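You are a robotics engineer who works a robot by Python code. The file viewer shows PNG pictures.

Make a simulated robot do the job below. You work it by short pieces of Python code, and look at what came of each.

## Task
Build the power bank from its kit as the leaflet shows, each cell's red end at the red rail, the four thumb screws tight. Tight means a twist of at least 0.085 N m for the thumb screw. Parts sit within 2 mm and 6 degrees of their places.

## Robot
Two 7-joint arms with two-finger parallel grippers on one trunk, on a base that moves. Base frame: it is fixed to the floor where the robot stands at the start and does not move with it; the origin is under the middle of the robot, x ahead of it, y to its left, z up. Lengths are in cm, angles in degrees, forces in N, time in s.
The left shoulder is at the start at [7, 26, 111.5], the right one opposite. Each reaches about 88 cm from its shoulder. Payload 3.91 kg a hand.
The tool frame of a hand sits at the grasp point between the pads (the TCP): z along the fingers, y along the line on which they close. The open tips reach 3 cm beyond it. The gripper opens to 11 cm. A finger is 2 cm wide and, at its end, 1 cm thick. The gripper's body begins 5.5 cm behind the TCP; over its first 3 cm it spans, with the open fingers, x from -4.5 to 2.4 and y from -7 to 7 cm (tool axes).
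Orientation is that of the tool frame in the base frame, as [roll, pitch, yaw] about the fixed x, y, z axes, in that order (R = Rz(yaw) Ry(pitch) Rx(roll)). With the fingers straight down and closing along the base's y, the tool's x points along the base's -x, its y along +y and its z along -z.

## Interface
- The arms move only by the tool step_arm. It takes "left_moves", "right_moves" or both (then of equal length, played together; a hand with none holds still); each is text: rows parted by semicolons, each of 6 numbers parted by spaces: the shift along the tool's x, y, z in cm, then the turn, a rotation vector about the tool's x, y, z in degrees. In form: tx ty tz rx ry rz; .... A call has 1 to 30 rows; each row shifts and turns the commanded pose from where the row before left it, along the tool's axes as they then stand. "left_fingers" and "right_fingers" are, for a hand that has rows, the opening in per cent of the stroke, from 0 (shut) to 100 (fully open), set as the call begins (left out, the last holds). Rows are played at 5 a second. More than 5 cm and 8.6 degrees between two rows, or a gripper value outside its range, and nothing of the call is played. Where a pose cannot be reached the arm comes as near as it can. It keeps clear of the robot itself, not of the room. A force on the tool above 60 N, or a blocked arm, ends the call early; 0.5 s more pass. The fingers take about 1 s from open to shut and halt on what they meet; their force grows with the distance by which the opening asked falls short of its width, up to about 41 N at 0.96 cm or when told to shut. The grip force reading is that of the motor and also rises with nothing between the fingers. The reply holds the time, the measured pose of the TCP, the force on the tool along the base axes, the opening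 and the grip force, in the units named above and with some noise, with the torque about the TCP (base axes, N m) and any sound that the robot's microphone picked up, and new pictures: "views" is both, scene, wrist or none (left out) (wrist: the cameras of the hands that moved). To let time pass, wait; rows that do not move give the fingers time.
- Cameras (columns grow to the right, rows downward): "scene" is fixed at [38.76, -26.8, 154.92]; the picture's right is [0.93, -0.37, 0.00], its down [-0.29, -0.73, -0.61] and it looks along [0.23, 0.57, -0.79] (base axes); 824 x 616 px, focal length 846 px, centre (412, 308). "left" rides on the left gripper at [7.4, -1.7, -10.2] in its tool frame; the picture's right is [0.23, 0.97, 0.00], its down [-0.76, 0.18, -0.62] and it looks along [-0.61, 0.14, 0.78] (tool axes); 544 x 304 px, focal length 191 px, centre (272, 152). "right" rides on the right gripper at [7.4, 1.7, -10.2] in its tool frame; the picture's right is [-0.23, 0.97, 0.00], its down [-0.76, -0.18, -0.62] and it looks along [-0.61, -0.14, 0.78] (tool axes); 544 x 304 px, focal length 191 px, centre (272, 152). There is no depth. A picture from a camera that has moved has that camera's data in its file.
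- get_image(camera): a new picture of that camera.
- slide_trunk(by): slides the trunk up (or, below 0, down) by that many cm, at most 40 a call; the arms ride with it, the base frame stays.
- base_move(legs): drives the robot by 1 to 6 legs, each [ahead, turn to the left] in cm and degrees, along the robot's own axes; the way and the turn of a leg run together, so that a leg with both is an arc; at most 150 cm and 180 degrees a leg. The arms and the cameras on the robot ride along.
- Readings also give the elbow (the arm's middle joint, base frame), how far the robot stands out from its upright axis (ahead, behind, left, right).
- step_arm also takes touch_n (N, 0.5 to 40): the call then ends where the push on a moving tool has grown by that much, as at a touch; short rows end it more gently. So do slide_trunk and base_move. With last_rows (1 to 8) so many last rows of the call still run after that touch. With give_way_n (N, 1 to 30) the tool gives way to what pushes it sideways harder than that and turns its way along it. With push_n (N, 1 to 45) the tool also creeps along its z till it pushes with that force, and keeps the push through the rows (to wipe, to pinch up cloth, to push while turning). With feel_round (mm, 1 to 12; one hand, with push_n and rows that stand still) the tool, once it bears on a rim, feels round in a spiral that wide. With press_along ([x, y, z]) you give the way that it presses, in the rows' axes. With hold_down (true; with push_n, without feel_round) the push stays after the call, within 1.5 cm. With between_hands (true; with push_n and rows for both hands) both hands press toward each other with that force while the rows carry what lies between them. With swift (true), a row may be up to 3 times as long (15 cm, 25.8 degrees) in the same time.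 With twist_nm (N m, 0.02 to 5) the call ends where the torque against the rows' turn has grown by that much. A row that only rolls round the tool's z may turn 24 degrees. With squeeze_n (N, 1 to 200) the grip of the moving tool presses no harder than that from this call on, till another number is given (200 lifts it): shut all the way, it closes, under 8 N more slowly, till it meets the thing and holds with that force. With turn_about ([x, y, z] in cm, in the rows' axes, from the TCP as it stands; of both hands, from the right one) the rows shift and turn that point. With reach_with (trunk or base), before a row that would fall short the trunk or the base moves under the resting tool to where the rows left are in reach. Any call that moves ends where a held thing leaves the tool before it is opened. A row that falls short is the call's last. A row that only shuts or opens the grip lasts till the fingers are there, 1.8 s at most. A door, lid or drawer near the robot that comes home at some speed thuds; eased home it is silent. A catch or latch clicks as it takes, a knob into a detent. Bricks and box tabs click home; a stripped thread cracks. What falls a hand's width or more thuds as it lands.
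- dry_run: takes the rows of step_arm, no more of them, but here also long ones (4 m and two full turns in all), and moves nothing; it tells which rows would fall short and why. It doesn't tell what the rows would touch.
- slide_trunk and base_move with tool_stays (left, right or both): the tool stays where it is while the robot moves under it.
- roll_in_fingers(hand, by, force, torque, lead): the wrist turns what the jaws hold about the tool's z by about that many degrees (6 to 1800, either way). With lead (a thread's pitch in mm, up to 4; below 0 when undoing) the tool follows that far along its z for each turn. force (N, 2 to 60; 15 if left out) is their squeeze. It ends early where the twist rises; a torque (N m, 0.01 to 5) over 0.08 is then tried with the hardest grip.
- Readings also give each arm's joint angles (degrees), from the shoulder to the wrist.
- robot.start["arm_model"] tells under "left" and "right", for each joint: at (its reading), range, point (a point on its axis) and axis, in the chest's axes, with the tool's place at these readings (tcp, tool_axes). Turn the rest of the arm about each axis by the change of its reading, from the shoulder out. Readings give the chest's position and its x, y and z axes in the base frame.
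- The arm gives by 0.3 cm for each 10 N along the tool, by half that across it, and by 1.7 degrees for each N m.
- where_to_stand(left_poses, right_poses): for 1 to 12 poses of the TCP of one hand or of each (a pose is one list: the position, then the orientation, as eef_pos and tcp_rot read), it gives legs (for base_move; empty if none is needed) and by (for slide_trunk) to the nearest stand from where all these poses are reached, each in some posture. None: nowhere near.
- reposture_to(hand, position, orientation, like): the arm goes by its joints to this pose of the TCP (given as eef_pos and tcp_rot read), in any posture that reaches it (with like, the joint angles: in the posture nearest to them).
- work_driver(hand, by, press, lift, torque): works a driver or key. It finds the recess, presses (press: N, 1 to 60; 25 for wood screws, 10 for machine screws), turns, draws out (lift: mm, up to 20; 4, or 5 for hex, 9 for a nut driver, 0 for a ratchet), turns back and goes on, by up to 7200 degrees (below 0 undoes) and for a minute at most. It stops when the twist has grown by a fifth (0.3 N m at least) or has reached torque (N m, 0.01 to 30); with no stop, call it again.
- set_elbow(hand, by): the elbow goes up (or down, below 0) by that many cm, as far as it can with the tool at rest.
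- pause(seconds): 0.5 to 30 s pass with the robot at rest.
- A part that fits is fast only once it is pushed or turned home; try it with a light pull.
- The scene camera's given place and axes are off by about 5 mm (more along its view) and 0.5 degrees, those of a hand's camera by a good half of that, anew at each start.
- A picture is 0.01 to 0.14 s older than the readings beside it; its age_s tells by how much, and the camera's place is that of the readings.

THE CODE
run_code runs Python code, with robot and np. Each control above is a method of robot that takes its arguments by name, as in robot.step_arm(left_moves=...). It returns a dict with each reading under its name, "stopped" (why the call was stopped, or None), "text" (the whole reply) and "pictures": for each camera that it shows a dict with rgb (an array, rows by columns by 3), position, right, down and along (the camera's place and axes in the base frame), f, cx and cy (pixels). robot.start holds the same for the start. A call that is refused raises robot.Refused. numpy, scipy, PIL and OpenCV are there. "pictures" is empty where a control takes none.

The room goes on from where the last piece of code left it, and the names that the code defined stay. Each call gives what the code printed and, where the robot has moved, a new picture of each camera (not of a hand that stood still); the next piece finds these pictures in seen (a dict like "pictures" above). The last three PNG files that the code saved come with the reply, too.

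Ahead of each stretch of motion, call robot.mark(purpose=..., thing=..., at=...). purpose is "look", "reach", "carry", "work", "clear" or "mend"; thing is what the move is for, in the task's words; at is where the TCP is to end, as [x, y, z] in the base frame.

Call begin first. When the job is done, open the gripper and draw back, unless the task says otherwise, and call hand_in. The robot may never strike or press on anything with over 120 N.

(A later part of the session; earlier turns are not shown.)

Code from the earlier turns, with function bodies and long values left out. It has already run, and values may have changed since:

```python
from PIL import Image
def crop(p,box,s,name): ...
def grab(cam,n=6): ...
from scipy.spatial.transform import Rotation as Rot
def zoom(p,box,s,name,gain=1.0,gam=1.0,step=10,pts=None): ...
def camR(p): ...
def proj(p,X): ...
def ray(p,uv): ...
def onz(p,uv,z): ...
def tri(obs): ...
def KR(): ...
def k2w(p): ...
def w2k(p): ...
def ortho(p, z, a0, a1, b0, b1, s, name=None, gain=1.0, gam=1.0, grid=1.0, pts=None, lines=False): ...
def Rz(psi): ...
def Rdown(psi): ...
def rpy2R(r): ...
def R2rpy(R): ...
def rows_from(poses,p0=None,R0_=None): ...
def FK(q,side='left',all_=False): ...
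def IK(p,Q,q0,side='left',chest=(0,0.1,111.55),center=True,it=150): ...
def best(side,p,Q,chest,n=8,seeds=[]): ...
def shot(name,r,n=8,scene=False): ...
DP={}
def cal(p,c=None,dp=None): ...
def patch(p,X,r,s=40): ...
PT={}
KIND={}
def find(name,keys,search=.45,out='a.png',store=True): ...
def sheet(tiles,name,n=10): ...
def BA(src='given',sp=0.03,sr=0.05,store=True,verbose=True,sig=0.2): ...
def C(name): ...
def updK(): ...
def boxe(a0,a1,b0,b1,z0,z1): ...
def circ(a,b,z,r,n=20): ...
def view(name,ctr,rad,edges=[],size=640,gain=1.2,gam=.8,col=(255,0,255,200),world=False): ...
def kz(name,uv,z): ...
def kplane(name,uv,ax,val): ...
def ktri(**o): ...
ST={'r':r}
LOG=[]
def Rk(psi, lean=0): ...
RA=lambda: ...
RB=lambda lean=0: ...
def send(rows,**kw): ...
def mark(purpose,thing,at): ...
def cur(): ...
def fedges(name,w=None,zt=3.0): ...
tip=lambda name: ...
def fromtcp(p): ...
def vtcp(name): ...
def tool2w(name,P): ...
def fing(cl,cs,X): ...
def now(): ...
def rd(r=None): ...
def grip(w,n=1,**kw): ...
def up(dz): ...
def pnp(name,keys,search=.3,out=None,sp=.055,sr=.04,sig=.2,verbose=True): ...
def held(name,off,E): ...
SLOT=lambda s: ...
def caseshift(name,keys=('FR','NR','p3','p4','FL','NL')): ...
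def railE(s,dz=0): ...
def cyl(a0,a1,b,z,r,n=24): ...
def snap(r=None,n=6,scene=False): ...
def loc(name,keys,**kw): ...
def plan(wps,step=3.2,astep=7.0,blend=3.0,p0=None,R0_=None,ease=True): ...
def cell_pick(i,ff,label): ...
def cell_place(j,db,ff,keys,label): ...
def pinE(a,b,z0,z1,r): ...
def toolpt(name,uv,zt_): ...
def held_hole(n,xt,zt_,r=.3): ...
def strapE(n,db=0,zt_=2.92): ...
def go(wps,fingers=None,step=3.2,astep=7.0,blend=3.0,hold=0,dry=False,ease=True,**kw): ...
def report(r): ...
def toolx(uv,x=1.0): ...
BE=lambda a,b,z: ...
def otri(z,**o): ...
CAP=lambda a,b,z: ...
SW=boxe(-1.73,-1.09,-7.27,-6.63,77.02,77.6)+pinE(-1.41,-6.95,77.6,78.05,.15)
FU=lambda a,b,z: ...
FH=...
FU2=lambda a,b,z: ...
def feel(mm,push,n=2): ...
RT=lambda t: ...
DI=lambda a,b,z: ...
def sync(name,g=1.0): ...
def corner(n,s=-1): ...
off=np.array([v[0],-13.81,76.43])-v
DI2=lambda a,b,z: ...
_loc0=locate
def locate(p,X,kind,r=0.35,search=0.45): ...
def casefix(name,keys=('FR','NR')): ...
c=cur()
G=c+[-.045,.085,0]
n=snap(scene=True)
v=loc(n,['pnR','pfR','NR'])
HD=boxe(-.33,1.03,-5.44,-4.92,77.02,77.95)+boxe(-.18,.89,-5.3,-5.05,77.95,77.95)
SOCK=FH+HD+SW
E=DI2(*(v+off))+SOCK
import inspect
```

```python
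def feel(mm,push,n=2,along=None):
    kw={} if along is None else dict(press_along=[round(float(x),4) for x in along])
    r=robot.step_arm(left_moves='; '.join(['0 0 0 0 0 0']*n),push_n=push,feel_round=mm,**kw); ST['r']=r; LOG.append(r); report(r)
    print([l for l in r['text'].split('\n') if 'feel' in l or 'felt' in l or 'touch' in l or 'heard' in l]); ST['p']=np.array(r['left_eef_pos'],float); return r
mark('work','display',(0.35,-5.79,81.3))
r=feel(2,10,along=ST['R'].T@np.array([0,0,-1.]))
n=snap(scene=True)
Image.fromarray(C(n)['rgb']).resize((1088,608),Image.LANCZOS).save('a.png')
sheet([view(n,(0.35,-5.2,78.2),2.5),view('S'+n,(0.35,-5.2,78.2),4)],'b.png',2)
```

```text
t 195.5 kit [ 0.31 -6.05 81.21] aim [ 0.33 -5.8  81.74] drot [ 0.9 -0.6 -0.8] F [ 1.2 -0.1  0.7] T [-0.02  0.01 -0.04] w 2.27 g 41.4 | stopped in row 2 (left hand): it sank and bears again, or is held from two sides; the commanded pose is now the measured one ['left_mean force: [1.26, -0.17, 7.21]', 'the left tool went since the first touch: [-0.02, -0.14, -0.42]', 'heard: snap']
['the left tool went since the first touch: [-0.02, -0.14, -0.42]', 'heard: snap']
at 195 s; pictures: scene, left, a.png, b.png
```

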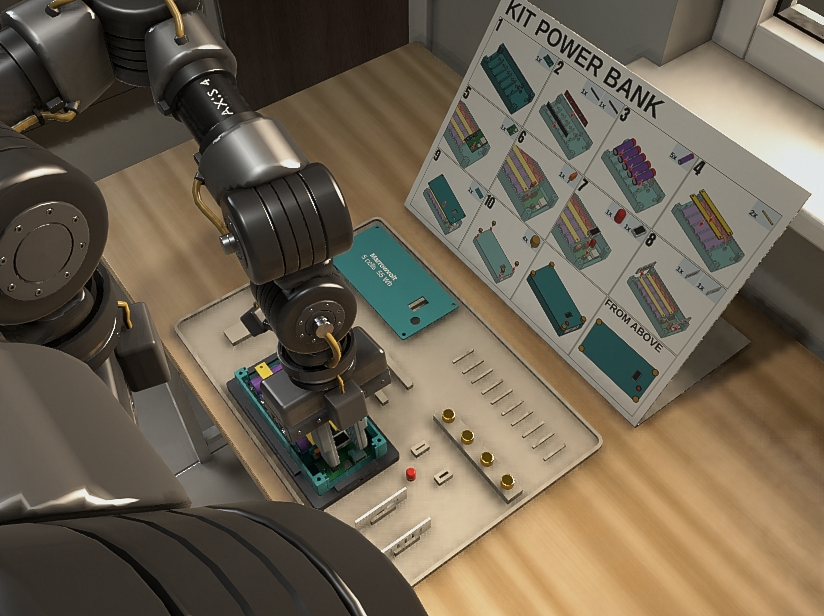

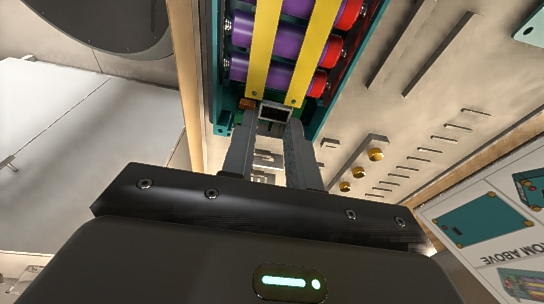

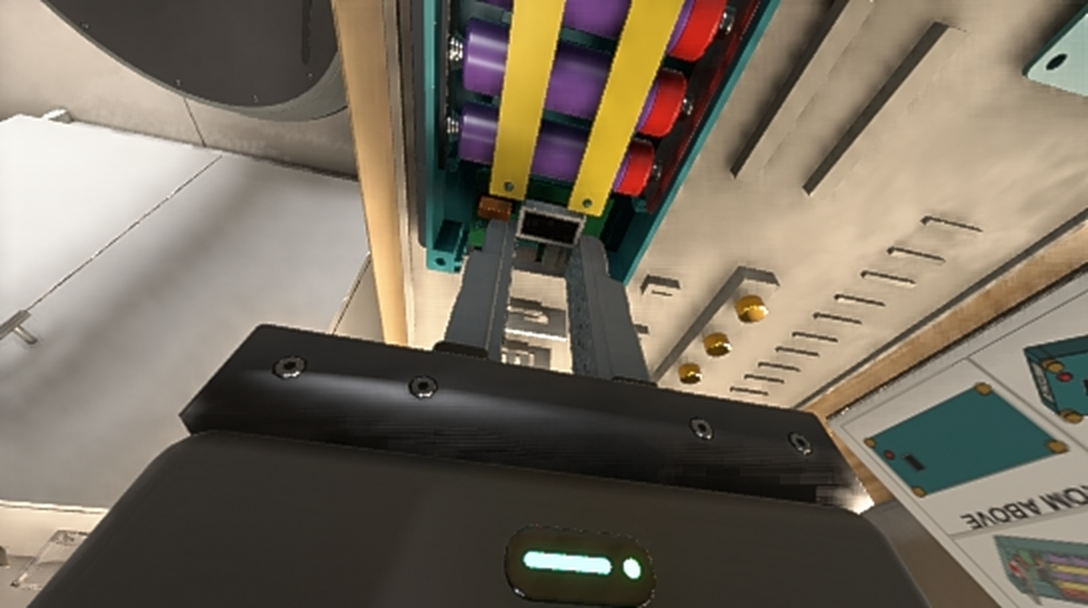

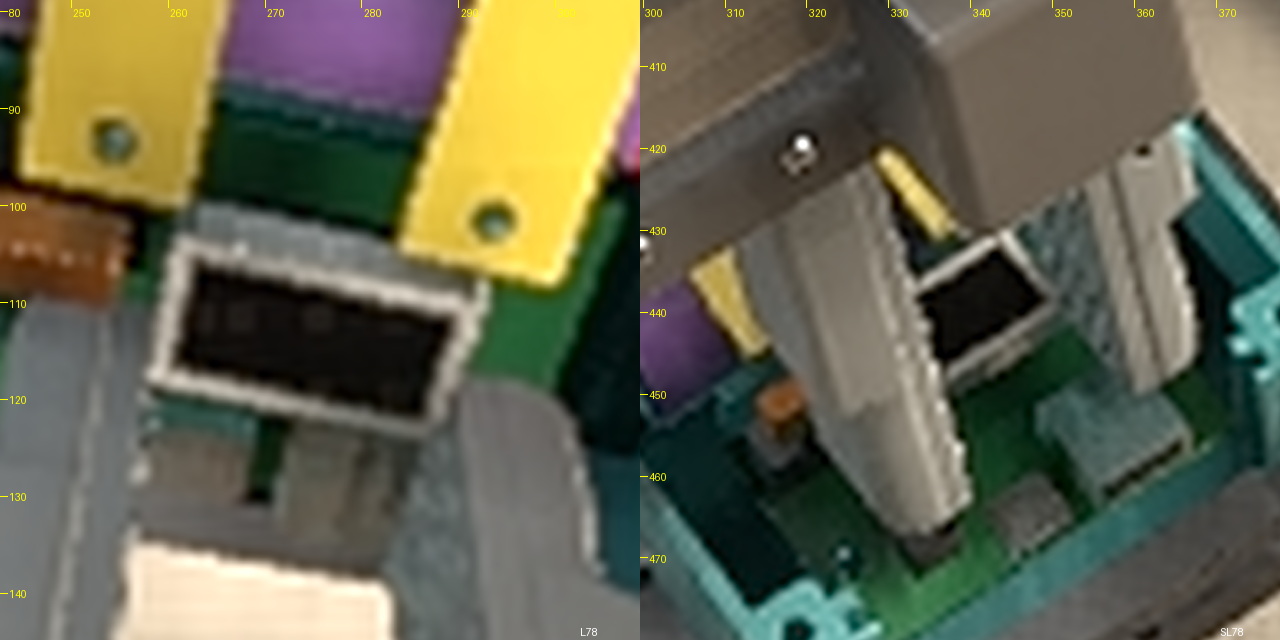

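```python
for k in ['L66','L67','L73','L74','L75']:
    print(k,w2k(vtcp(k)[0]).round(2))
ims=[np.array(Image.fromarray(C(k)['rgb']).resize((816,456),Image.LANCZOS)) for k in ['L66','L67','L73','L74']]
sheet(ims,'a.png',2)
ortho(C('SL78'),75.27,-7,16,-22,-6,50,'b.png',lines=False)
sheet([view(k,(0,-15.5,76.5),5.5,size=560) for k in ['L66','L67','L73','L74','SL78','S0']],'c.png',3)
```

```text
L66 [  7.17 -10.37  80.14]
L67 [  7.52 -10.39  79.34]
L73 [  7.35 -14.31  80.2 ]
L74 [  7.39 -14.42  79.34]
L75 [  7.41 -14.43  79.31]
at 195 s; pictures: a.png, b.png, c.png
```

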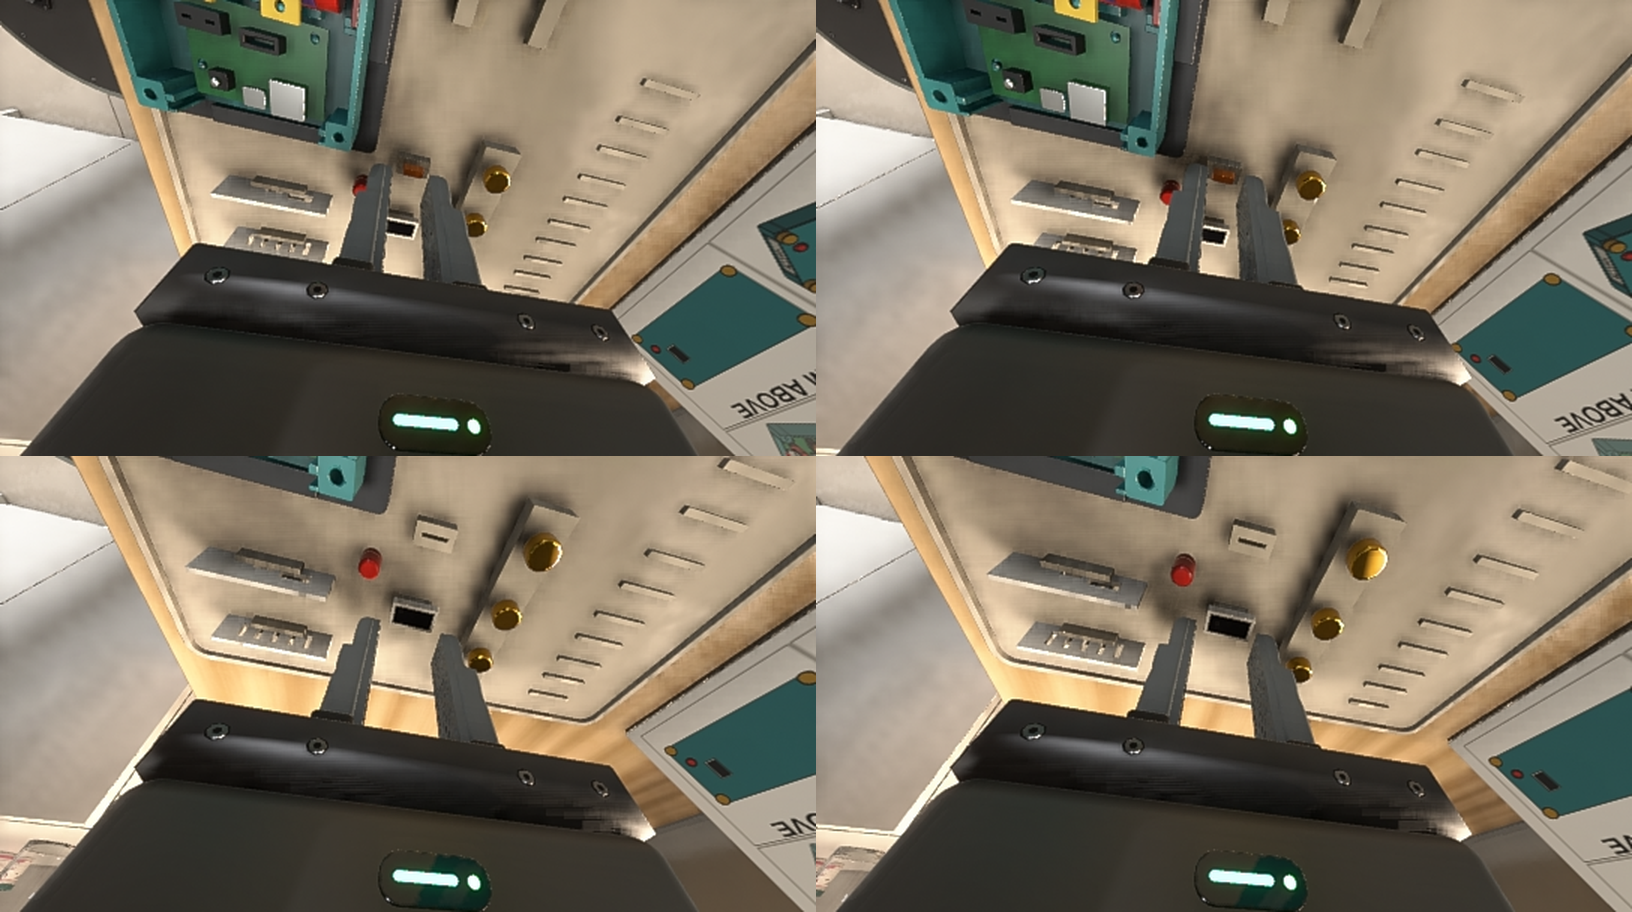

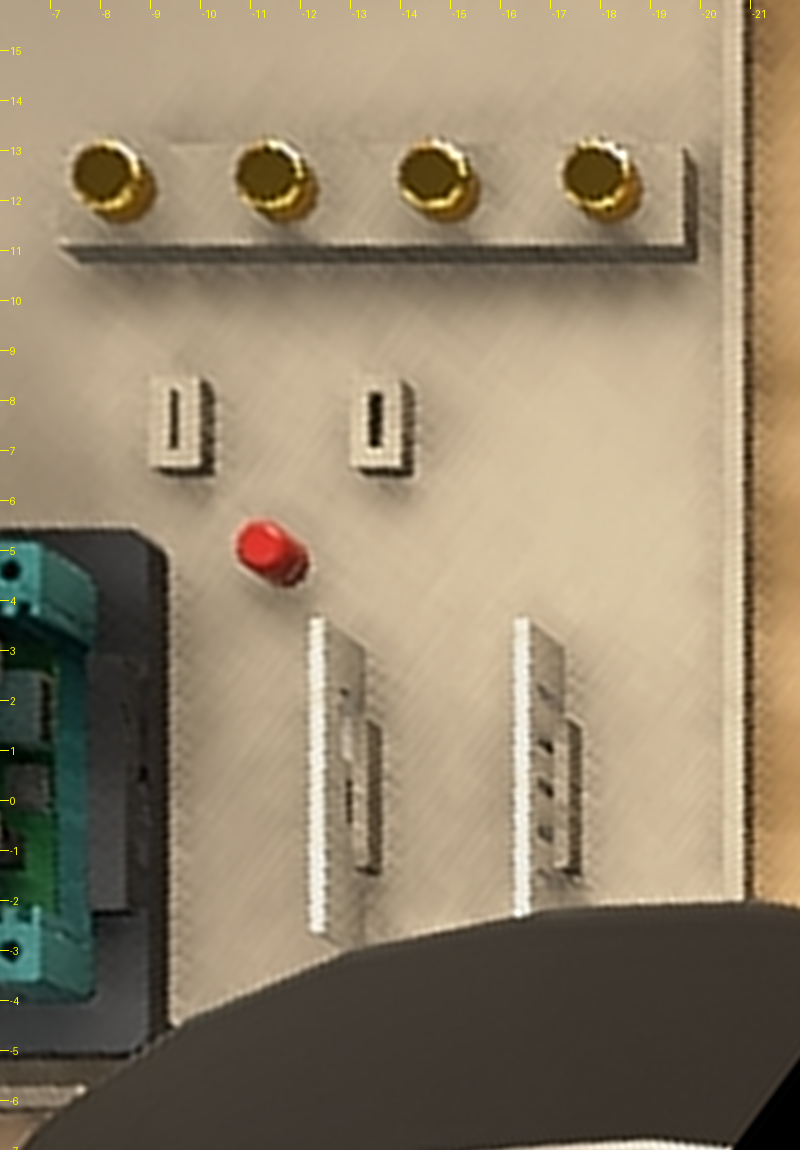

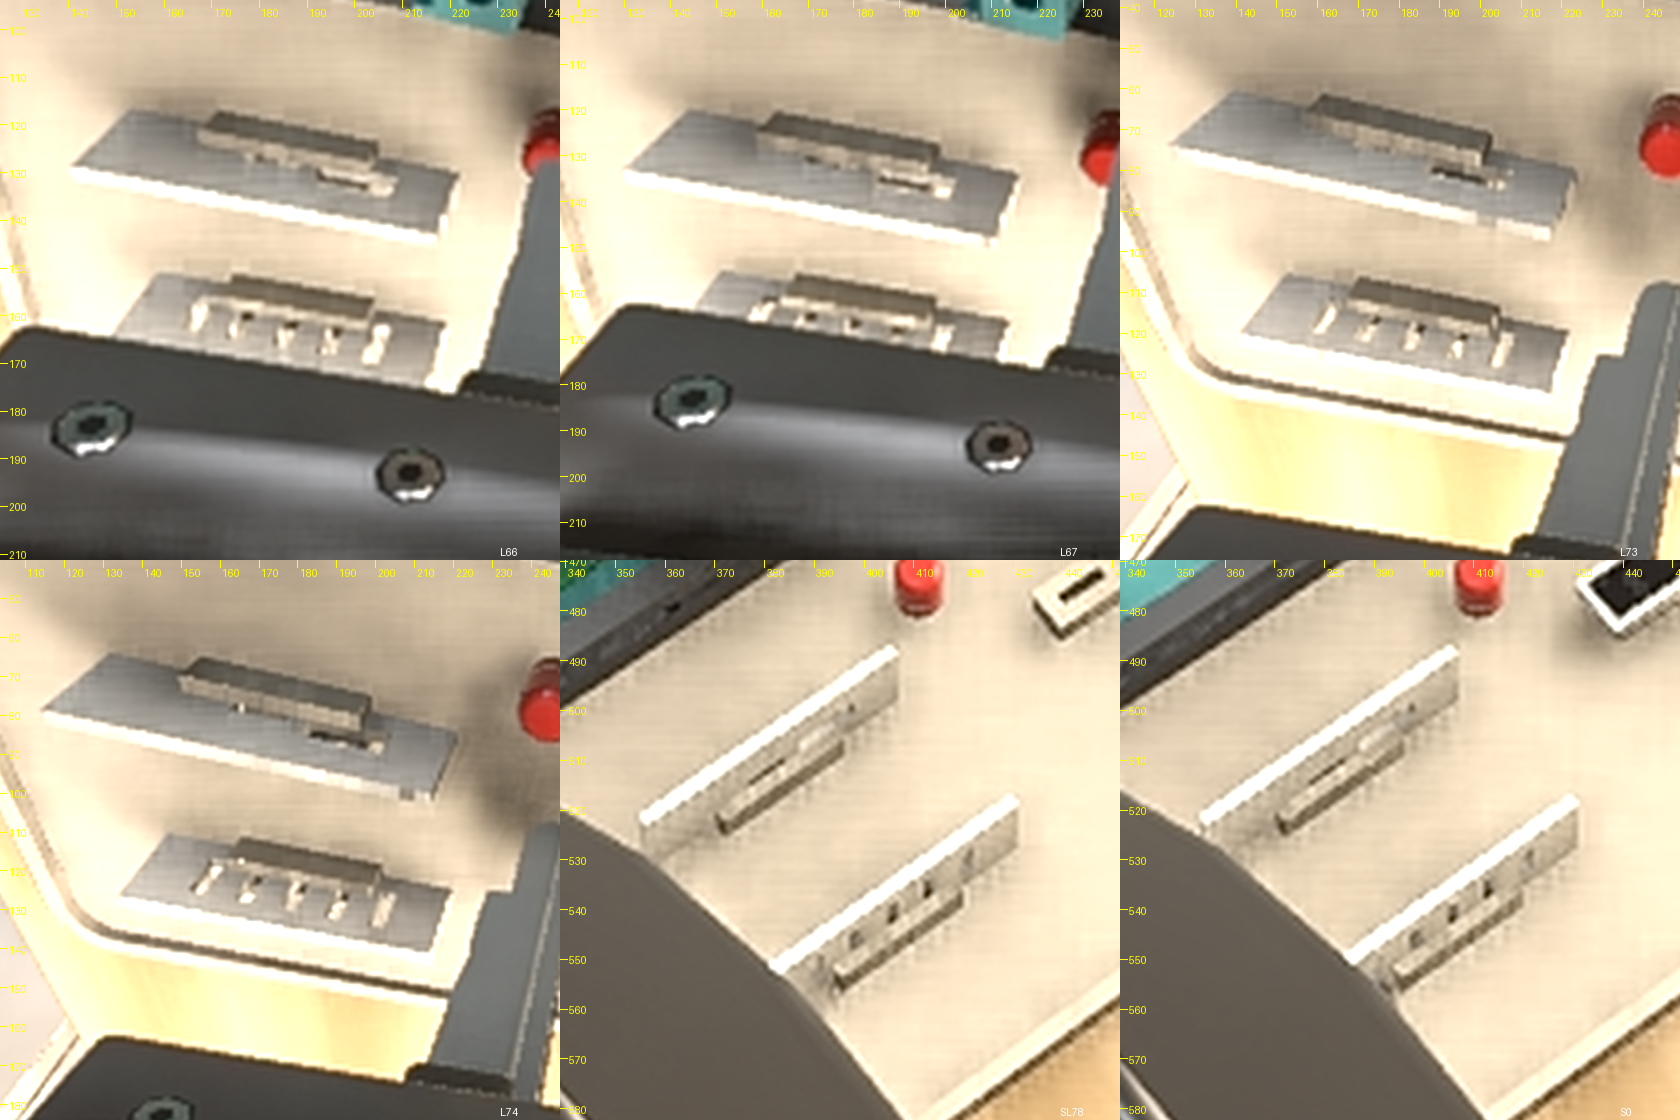

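```python
print('port near',ktri(S0=(355.3,521.7),L66=(141.5,129.7),L73=(123.5,74.8),L74=(114.5,79.8)))
print('port far',ktri(S0=(405.7,488),L66=(215.3,143.8),L73=(216.7,95.8),L74=(214,100.5)))
print('vent near',ktri(SL78=(381.3,551.5),L73=(140.5,120.8),L74=(133.3,126.6)))
print('vent far',ktri(S0=(430,518),L73=(217,135),L74=(214.3,140.3)))
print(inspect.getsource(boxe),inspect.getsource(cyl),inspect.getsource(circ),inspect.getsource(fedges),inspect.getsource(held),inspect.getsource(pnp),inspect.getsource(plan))
print(np.array(CAP).shape if not isinstance(CAP,tuple) else CAP)
sheet([view(k,(11.9,-12.2,76.8),2,size=420) for k in ['L66','L73','L74','S0']]+[view(k,(11.9,-9,76.8),2,size=420) for k in ['L66','L73','L74','S0']]+[view(k,(4.77,-11.71,76),1.5,size=420) for k in ['L66','L73','L74','S0']],'a.png',4)
```

```text
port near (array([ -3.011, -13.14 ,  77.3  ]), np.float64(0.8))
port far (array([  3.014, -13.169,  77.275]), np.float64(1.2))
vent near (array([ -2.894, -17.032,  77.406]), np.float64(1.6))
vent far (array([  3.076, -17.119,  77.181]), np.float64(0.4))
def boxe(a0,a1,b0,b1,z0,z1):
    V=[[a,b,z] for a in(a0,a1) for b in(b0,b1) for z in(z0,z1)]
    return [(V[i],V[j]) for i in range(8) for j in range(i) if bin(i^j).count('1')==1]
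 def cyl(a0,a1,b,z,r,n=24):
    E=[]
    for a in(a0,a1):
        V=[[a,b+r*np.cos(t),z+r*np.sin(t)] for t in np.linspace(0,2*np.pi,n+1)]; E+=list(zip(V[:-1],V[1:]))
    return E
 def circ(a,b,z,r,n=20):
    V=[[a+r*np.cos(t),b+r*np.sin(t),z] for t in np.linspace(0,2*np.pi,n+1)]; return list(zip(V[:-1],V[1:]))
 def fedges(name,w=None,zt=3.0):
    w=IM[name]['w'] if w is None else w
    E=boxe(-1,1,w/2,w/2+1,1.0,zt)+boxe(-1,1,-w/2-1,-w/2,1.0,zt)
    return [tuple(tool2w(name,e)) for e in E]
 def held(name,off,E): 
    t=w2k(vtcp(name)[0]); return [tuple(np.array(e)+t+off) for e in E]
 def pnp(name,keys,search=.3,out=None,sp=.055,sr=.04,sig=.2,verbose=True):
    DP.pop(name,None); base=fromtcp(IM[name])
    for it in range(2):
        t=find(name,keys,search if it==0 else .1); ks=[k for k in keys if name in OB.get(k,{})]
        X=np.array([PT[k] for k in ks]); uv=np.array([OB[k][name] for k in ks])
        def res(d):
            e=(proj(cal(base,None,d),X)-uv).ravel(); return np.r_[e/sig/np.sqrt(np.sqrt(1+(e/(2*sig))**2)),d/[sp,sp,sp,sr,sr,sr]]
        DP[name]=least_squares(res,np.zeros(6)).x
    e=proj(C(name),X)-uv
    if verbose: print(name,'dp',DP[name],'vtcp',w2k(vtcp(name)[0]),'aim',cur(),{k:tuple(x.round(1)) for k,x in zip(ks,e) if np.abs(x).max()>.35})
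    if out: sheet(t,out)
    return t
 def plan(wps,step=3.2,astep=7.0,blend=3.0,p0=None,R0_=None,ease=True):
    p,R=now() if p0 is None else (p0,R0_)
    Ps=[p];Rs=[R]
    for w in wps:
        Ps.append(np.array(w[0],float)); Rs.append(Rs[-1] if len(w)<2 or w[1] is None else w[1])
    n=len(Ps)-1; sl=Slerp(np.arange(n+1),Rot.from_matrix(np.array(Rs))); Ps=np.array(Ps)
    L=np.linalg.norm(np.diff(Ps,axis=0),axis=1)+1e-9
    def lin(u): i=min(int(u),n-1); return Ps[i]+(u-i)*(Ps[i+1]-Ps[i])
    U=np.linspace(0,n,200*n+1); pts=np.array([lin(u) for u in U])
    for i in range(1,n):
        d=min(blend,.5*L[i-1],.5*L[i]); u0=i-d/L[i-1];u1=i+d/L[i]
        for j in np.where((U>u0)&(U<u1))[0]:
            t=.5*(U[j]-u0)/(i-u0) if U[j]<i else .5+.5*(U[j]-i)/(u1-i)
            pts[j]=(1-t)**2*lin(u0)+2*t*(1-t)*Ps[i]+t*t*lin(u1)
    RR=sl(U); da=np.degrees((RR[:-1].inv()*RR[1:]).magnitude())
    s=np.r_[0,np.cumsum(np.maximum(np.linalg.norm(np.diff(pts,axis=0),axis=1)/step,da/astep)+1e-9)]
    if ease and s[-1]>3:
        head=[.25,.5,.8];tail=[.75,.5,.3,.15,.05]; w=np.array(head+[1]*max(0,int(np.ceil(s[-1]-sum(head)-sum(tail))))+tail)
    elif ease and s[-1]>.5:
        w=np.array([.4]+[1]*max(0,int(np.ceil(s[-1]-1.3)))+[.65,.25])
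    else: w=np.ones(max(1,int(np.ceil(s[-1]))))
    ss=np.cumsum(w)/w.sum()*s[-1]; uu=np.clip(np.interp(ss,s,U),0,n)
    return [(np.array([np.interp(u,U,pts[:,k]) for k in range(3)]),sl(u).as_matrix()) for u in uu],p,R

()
at 195 s; pictures: a.png
```

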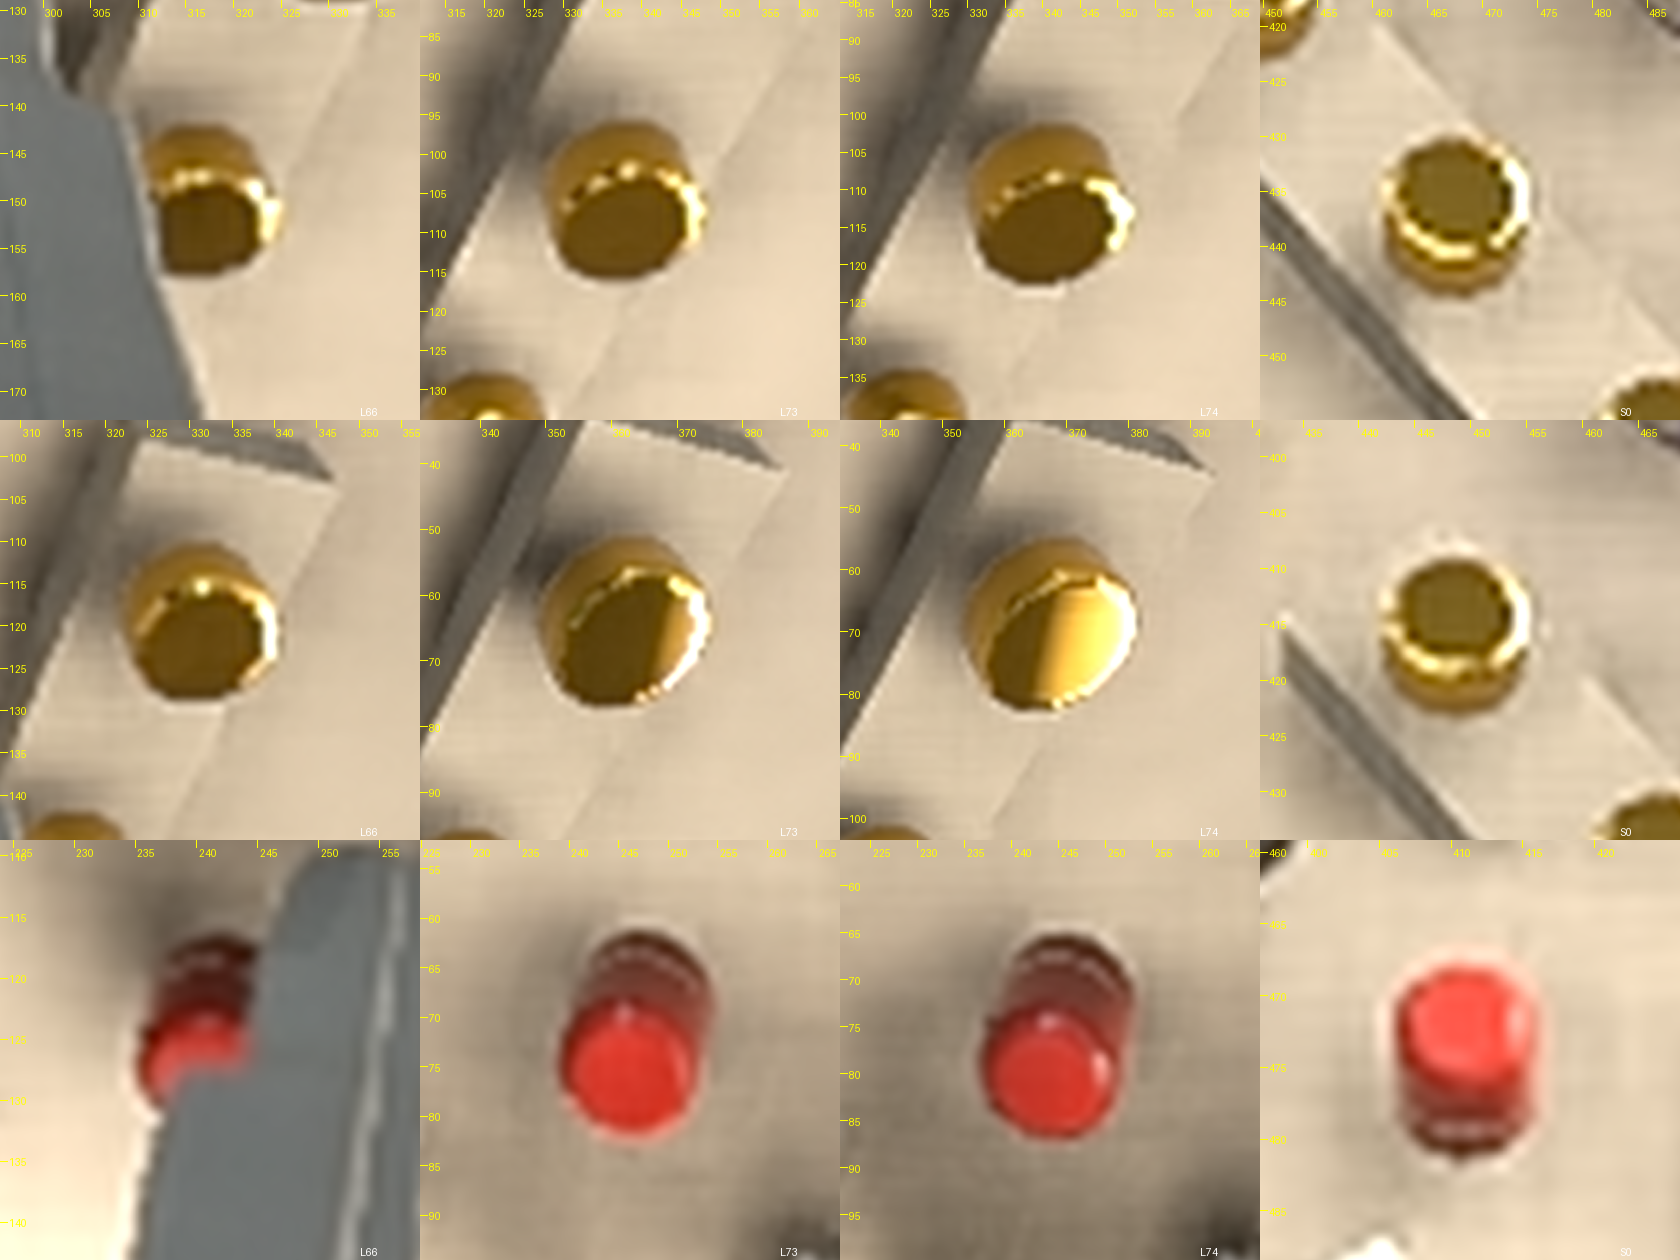

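```python
mark('clear','display',(0.31,-6.05,84))
grip(2.75)
capP=np.array([4.77,-11.71,76.38]); RC=Rk(-125)
mark('reach','button cap',capP+[0,0,3.17+0.5])
p=cur()
go([((p[0],p[1],83.6),None),((capP[0],capP[1],83.6),RC),((capP[0],capP[1],76.38+3.17+0.55),RC)],blend=1.6)
n=snap(scene=True)
sheet([view(n,capP,2.5,circ(*capP,.47)+fedges(n)),view('S'+n,capP,4,circ(*capP,.47))],'b.png',2)
Image.fromarray(C(n)['rgb']).resize((1088,608),Image.LANCZOS).save('a.png')
```

```text
t 196.3 kit [ 0.35 -6.04 81.16] aim [ 0.31 -6.05 81.21] drot [ 0.9 -0.6 -0.8] F [-0.4 -0.3 -0.4] T [ 0.03 -0.05  0.01] w 2.77 g 0.0 | None ['left_mean force: [-0.71, -0.32, 0.85]']
t 199.1 kit [  4.62 -11.73  80.07] aim [  4.77 -11.71  80.1 ] drot [ 0.8 -0.7 -0.8] F [-0.6 -0.  -0.8] T [-0.01  0.01  0.02] w 2.77 g 0.1 | None []
at 199 s; pictures: scene, left, b.png, a.png
```

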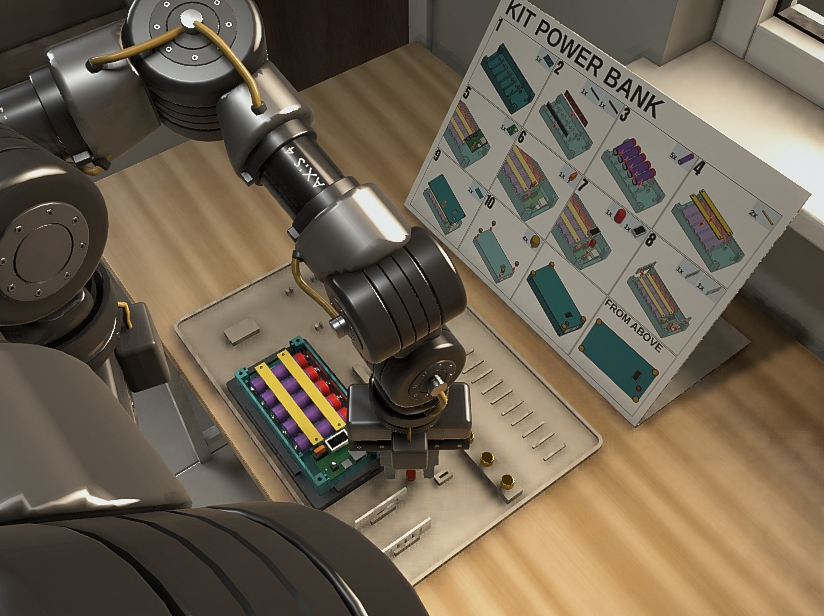

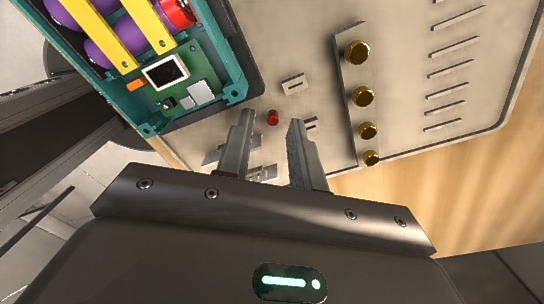

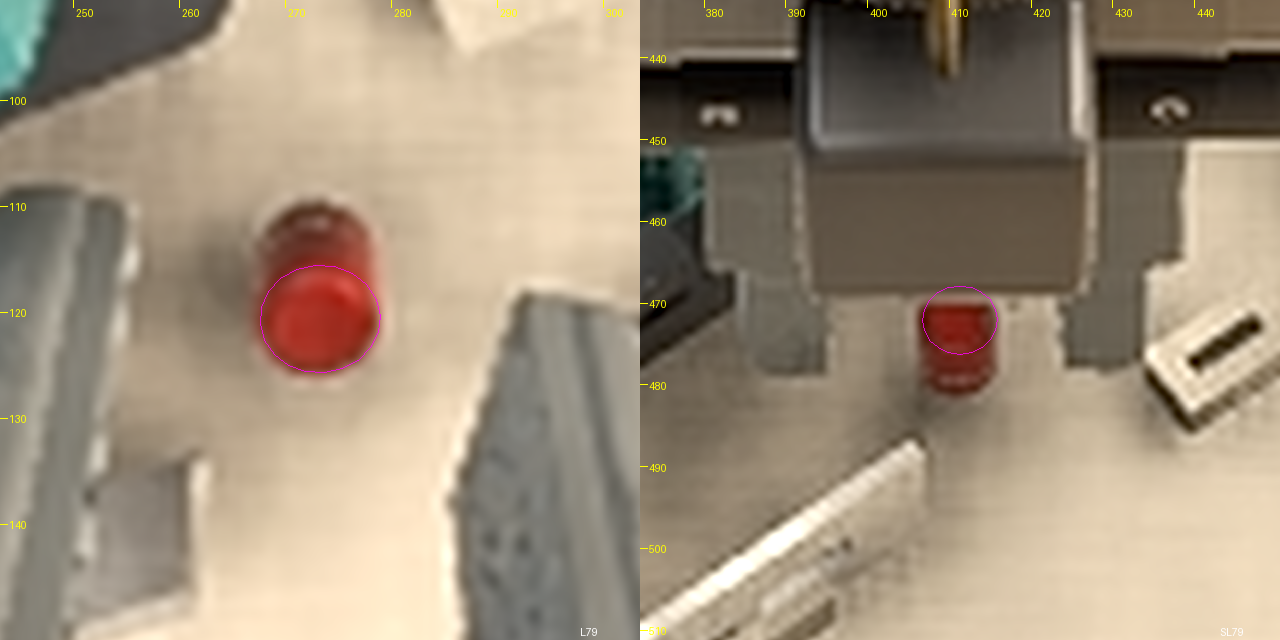

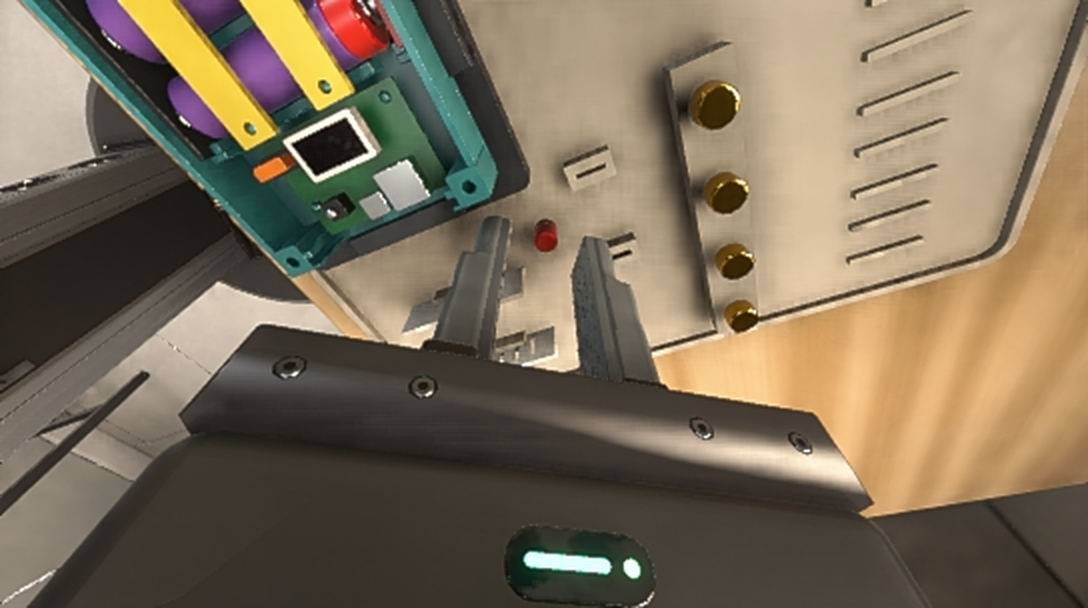

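```python
def fixR(k=3):
    ST['R']=Rot.from_rotvec(np.mean([Rot.from_matrix(rpy2R(ST['r']['left_tcp_rot'])@ST['R'].T).as_rotvec()],0)).as_matrix()@ST['R']
ST['R']=Rot.from_rotvec(KR()@np.array([0.85,-0.65,-0.8]),degrees=True).as_matrix()@ST['R']
print(loc(n,['FR','NR','pfR','pnR'],out='a.png'))
t=[view(k,capP-[0,0,.4],1.3,circ(*capP,.47)+circ(capP[0],capP[1],75.27,.49),size=420) for k in [n,'L73','L74','S0']]
t+=[view(k,(-1.4,-6.96,78),1.3,circ(-1.4,-6.96,78.06,.15),size=420) for k in [n,'L66','L67','S'+n]]
t+=[view(k,(.35,-5.18,78.3),2.3,boxe(-.82,1.52,-5.85,-4.5,78.39,78.4),size=420) for k in [n,'S'+n]]
sheet(t,'b.png',4)
```

```text
L79 dp [-0.023  0.032 -0.014 -0.006  0.008 -0.01 ] vtcp [  4.553 -11.667  80.047] aim [  4.77 -11.71  80.1 ] {'NR': (np.float64(-0.5), np.float64(0.2))}
[  4.553 -11.667  80.047]
at 199 s; pictures: a.png, b.png
```

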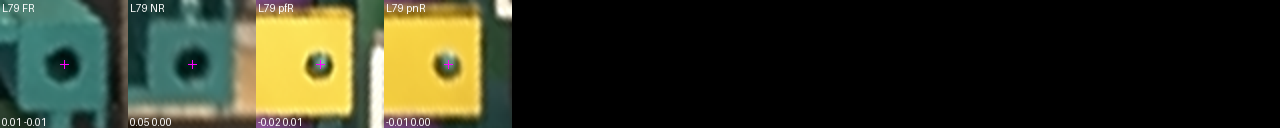

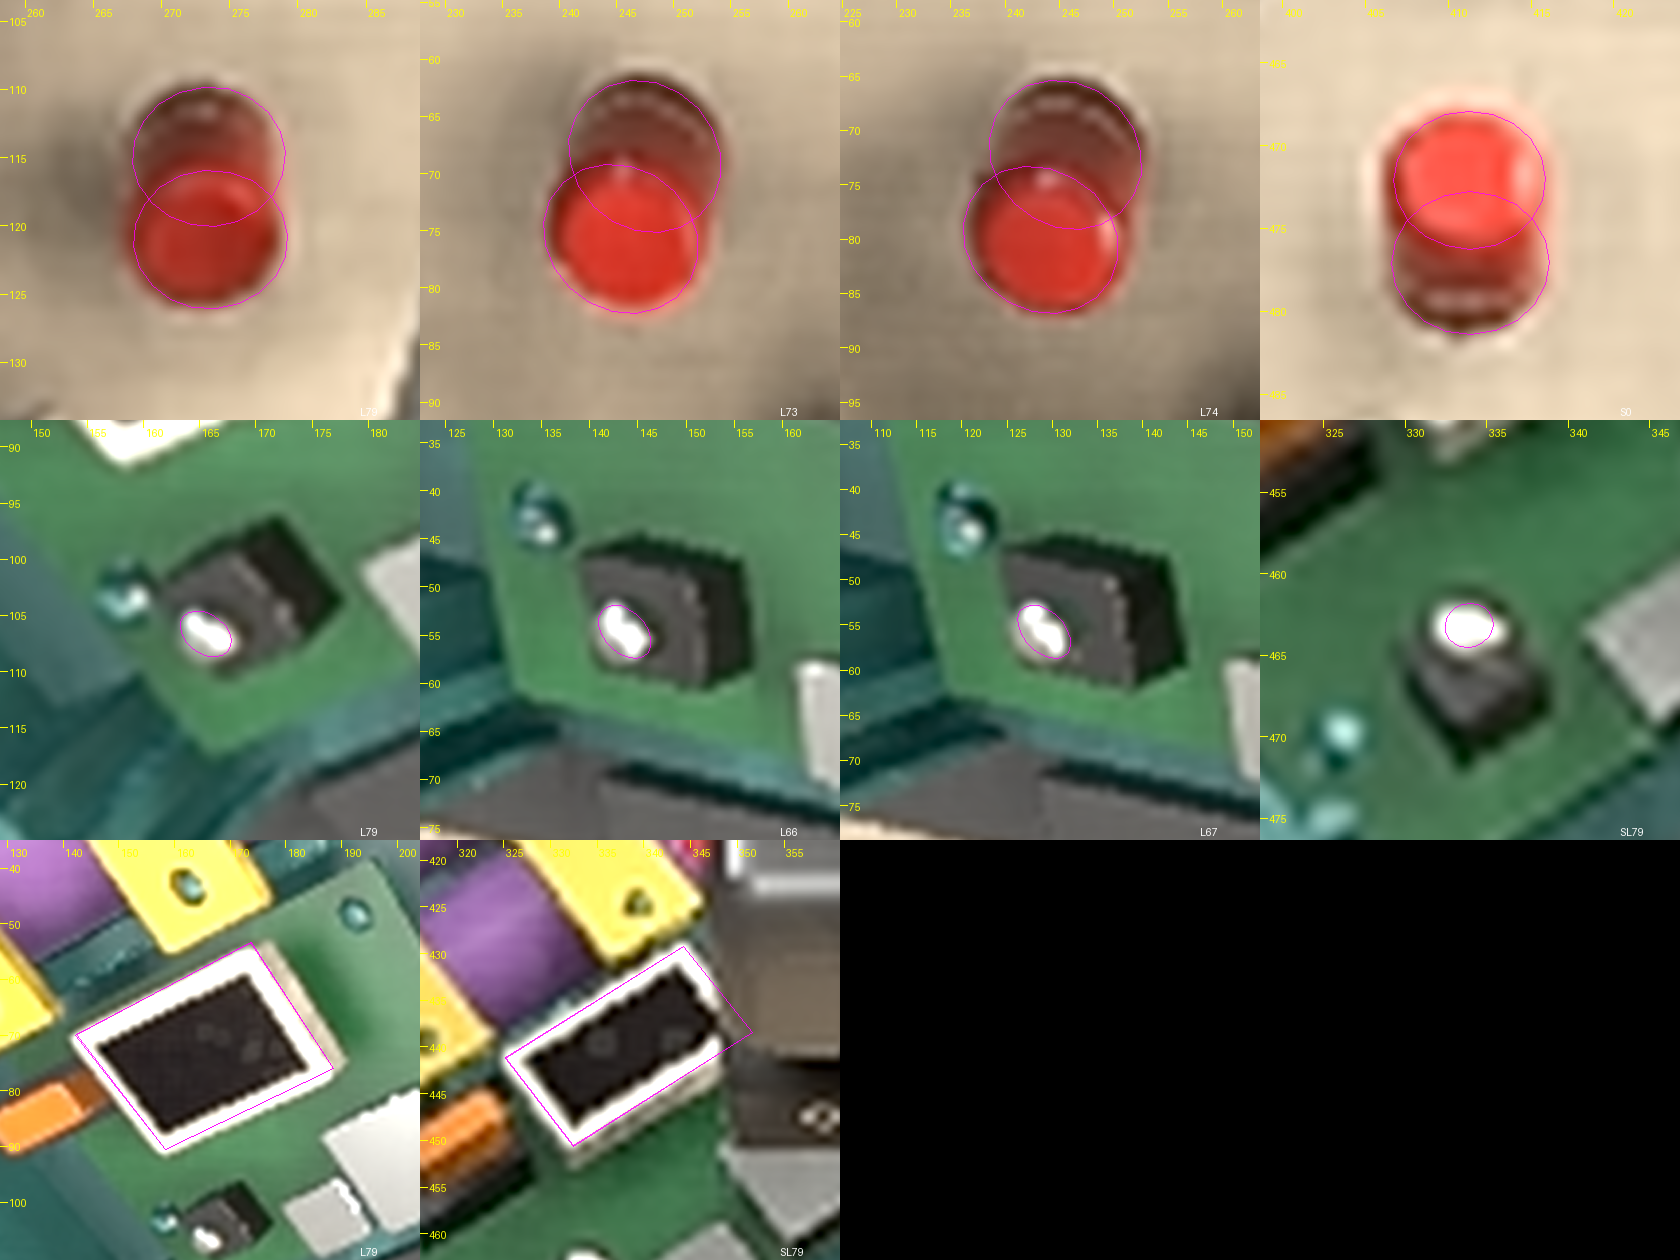

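```python
sync(n,0.8)
mark('reach','button cap',(4.75,-11.70,79.13))
go([((4.75,-11.70,79.13),RC)],fingers=1.7,step=.5,hold=1)
n=snap(scene=True)
print(loc(n,['FR','NR','pfR','pnR']))
sheet([view(n,capP,2,circ(*capP,.47)+fedges(n)),view('S'+n,capP,3,circ(*capP,.47))],'b.png',2)
print(toolpt(n,k2w(capP)) if False else '')
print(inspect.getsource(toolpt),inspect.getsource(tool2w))
```

```text
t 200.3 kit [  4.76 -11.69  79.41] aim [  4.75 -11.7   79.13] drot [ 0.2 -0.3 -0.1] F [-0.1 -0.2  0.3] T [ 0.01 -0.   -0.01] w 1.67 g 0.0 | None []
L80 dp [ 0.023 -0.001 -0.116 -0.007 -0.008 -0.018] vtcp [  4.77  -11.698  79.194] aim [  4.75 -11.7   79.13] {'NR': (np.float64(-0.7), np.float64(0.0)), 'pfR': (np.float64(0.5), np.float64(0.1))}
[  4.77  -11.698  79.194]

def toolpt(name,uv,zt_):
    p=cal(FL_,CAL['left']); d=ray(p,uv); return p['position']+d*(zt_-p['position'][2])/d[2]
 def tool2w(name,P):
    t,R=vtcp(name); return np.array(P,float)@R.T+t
at 200 s; pictures: scene, left, b.png
```

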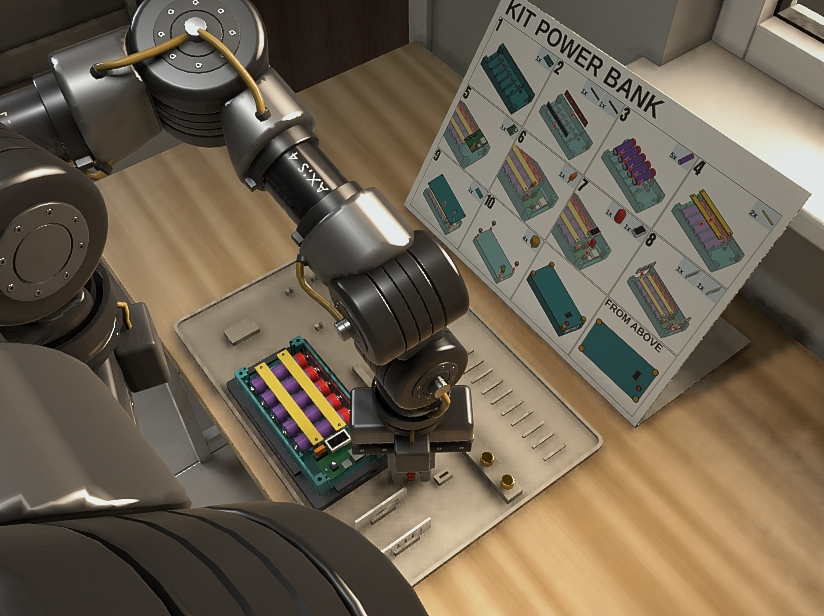

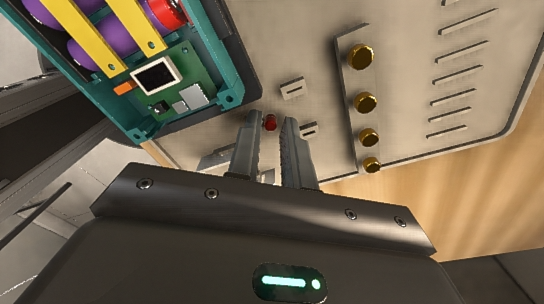

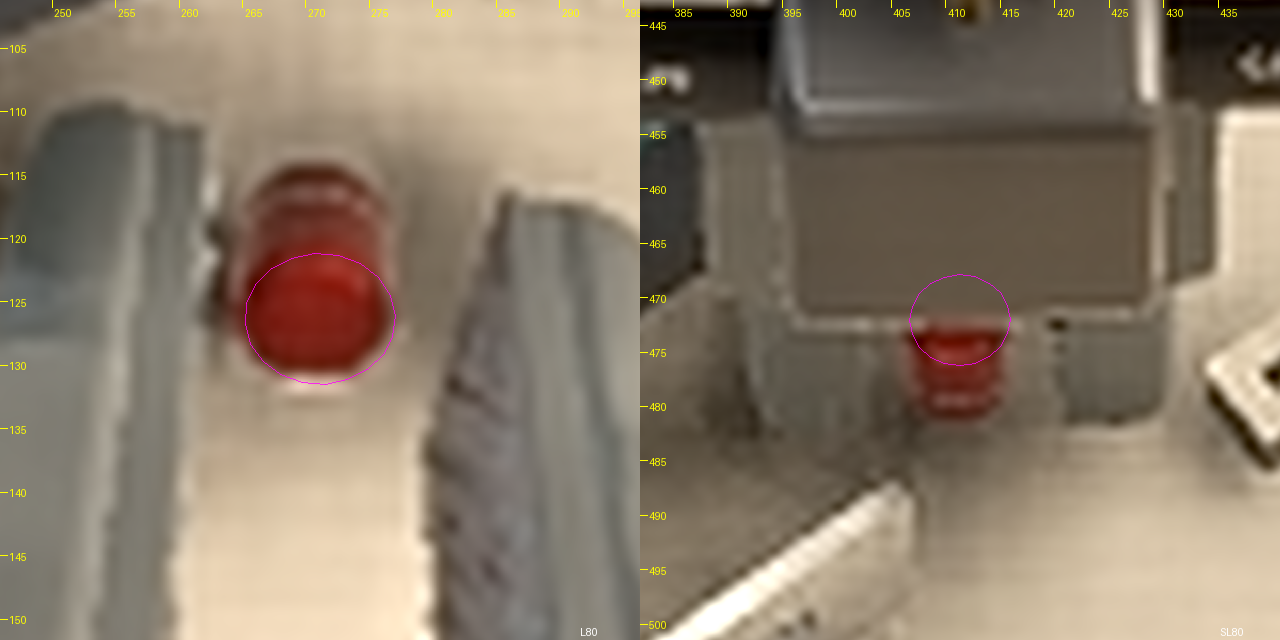

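```python
go([((4.735,-11.69,79.03),RC)],fingers=0,step=.5,hold=2,squeeze_n=20)
n=snap(scene=True)
print(loc(n,['FR','NR','pfR','pnR']))
sheet([view(n,capP,2,circ(*capP,.47)+fedges(n)),view('S'+n,capP,3,circ(*capP,.47))],'b.png',2)
```

```text
t 201.1 kit [  4.81 -11.71  79.15] aim [  4.74 -11.69  79.03] drot [ 0.2 -0.3 -0.1] F [-0.  -0.4 -0.6] T [ 0.01 -0.01 -0.01] w 0.9 g 26.1 | None ['left_mean force: [-0.14, -0.2, -0.18]']
L81 dp [ 0.049 -0.041 -0.104 -0.011 -0.005 -0.004] vtcp [  4.82  -11.706  79.031] aim [  4.735 -11.69   79.03 ] {'NR': (np.float64(-0.6), np.float64(0.1)), 'pfR': (np.float64(0.4), np.float64(0.0))}
[  4.82  -11.706  79.031]
at 201 s; pictures: scene, left, b.png
```

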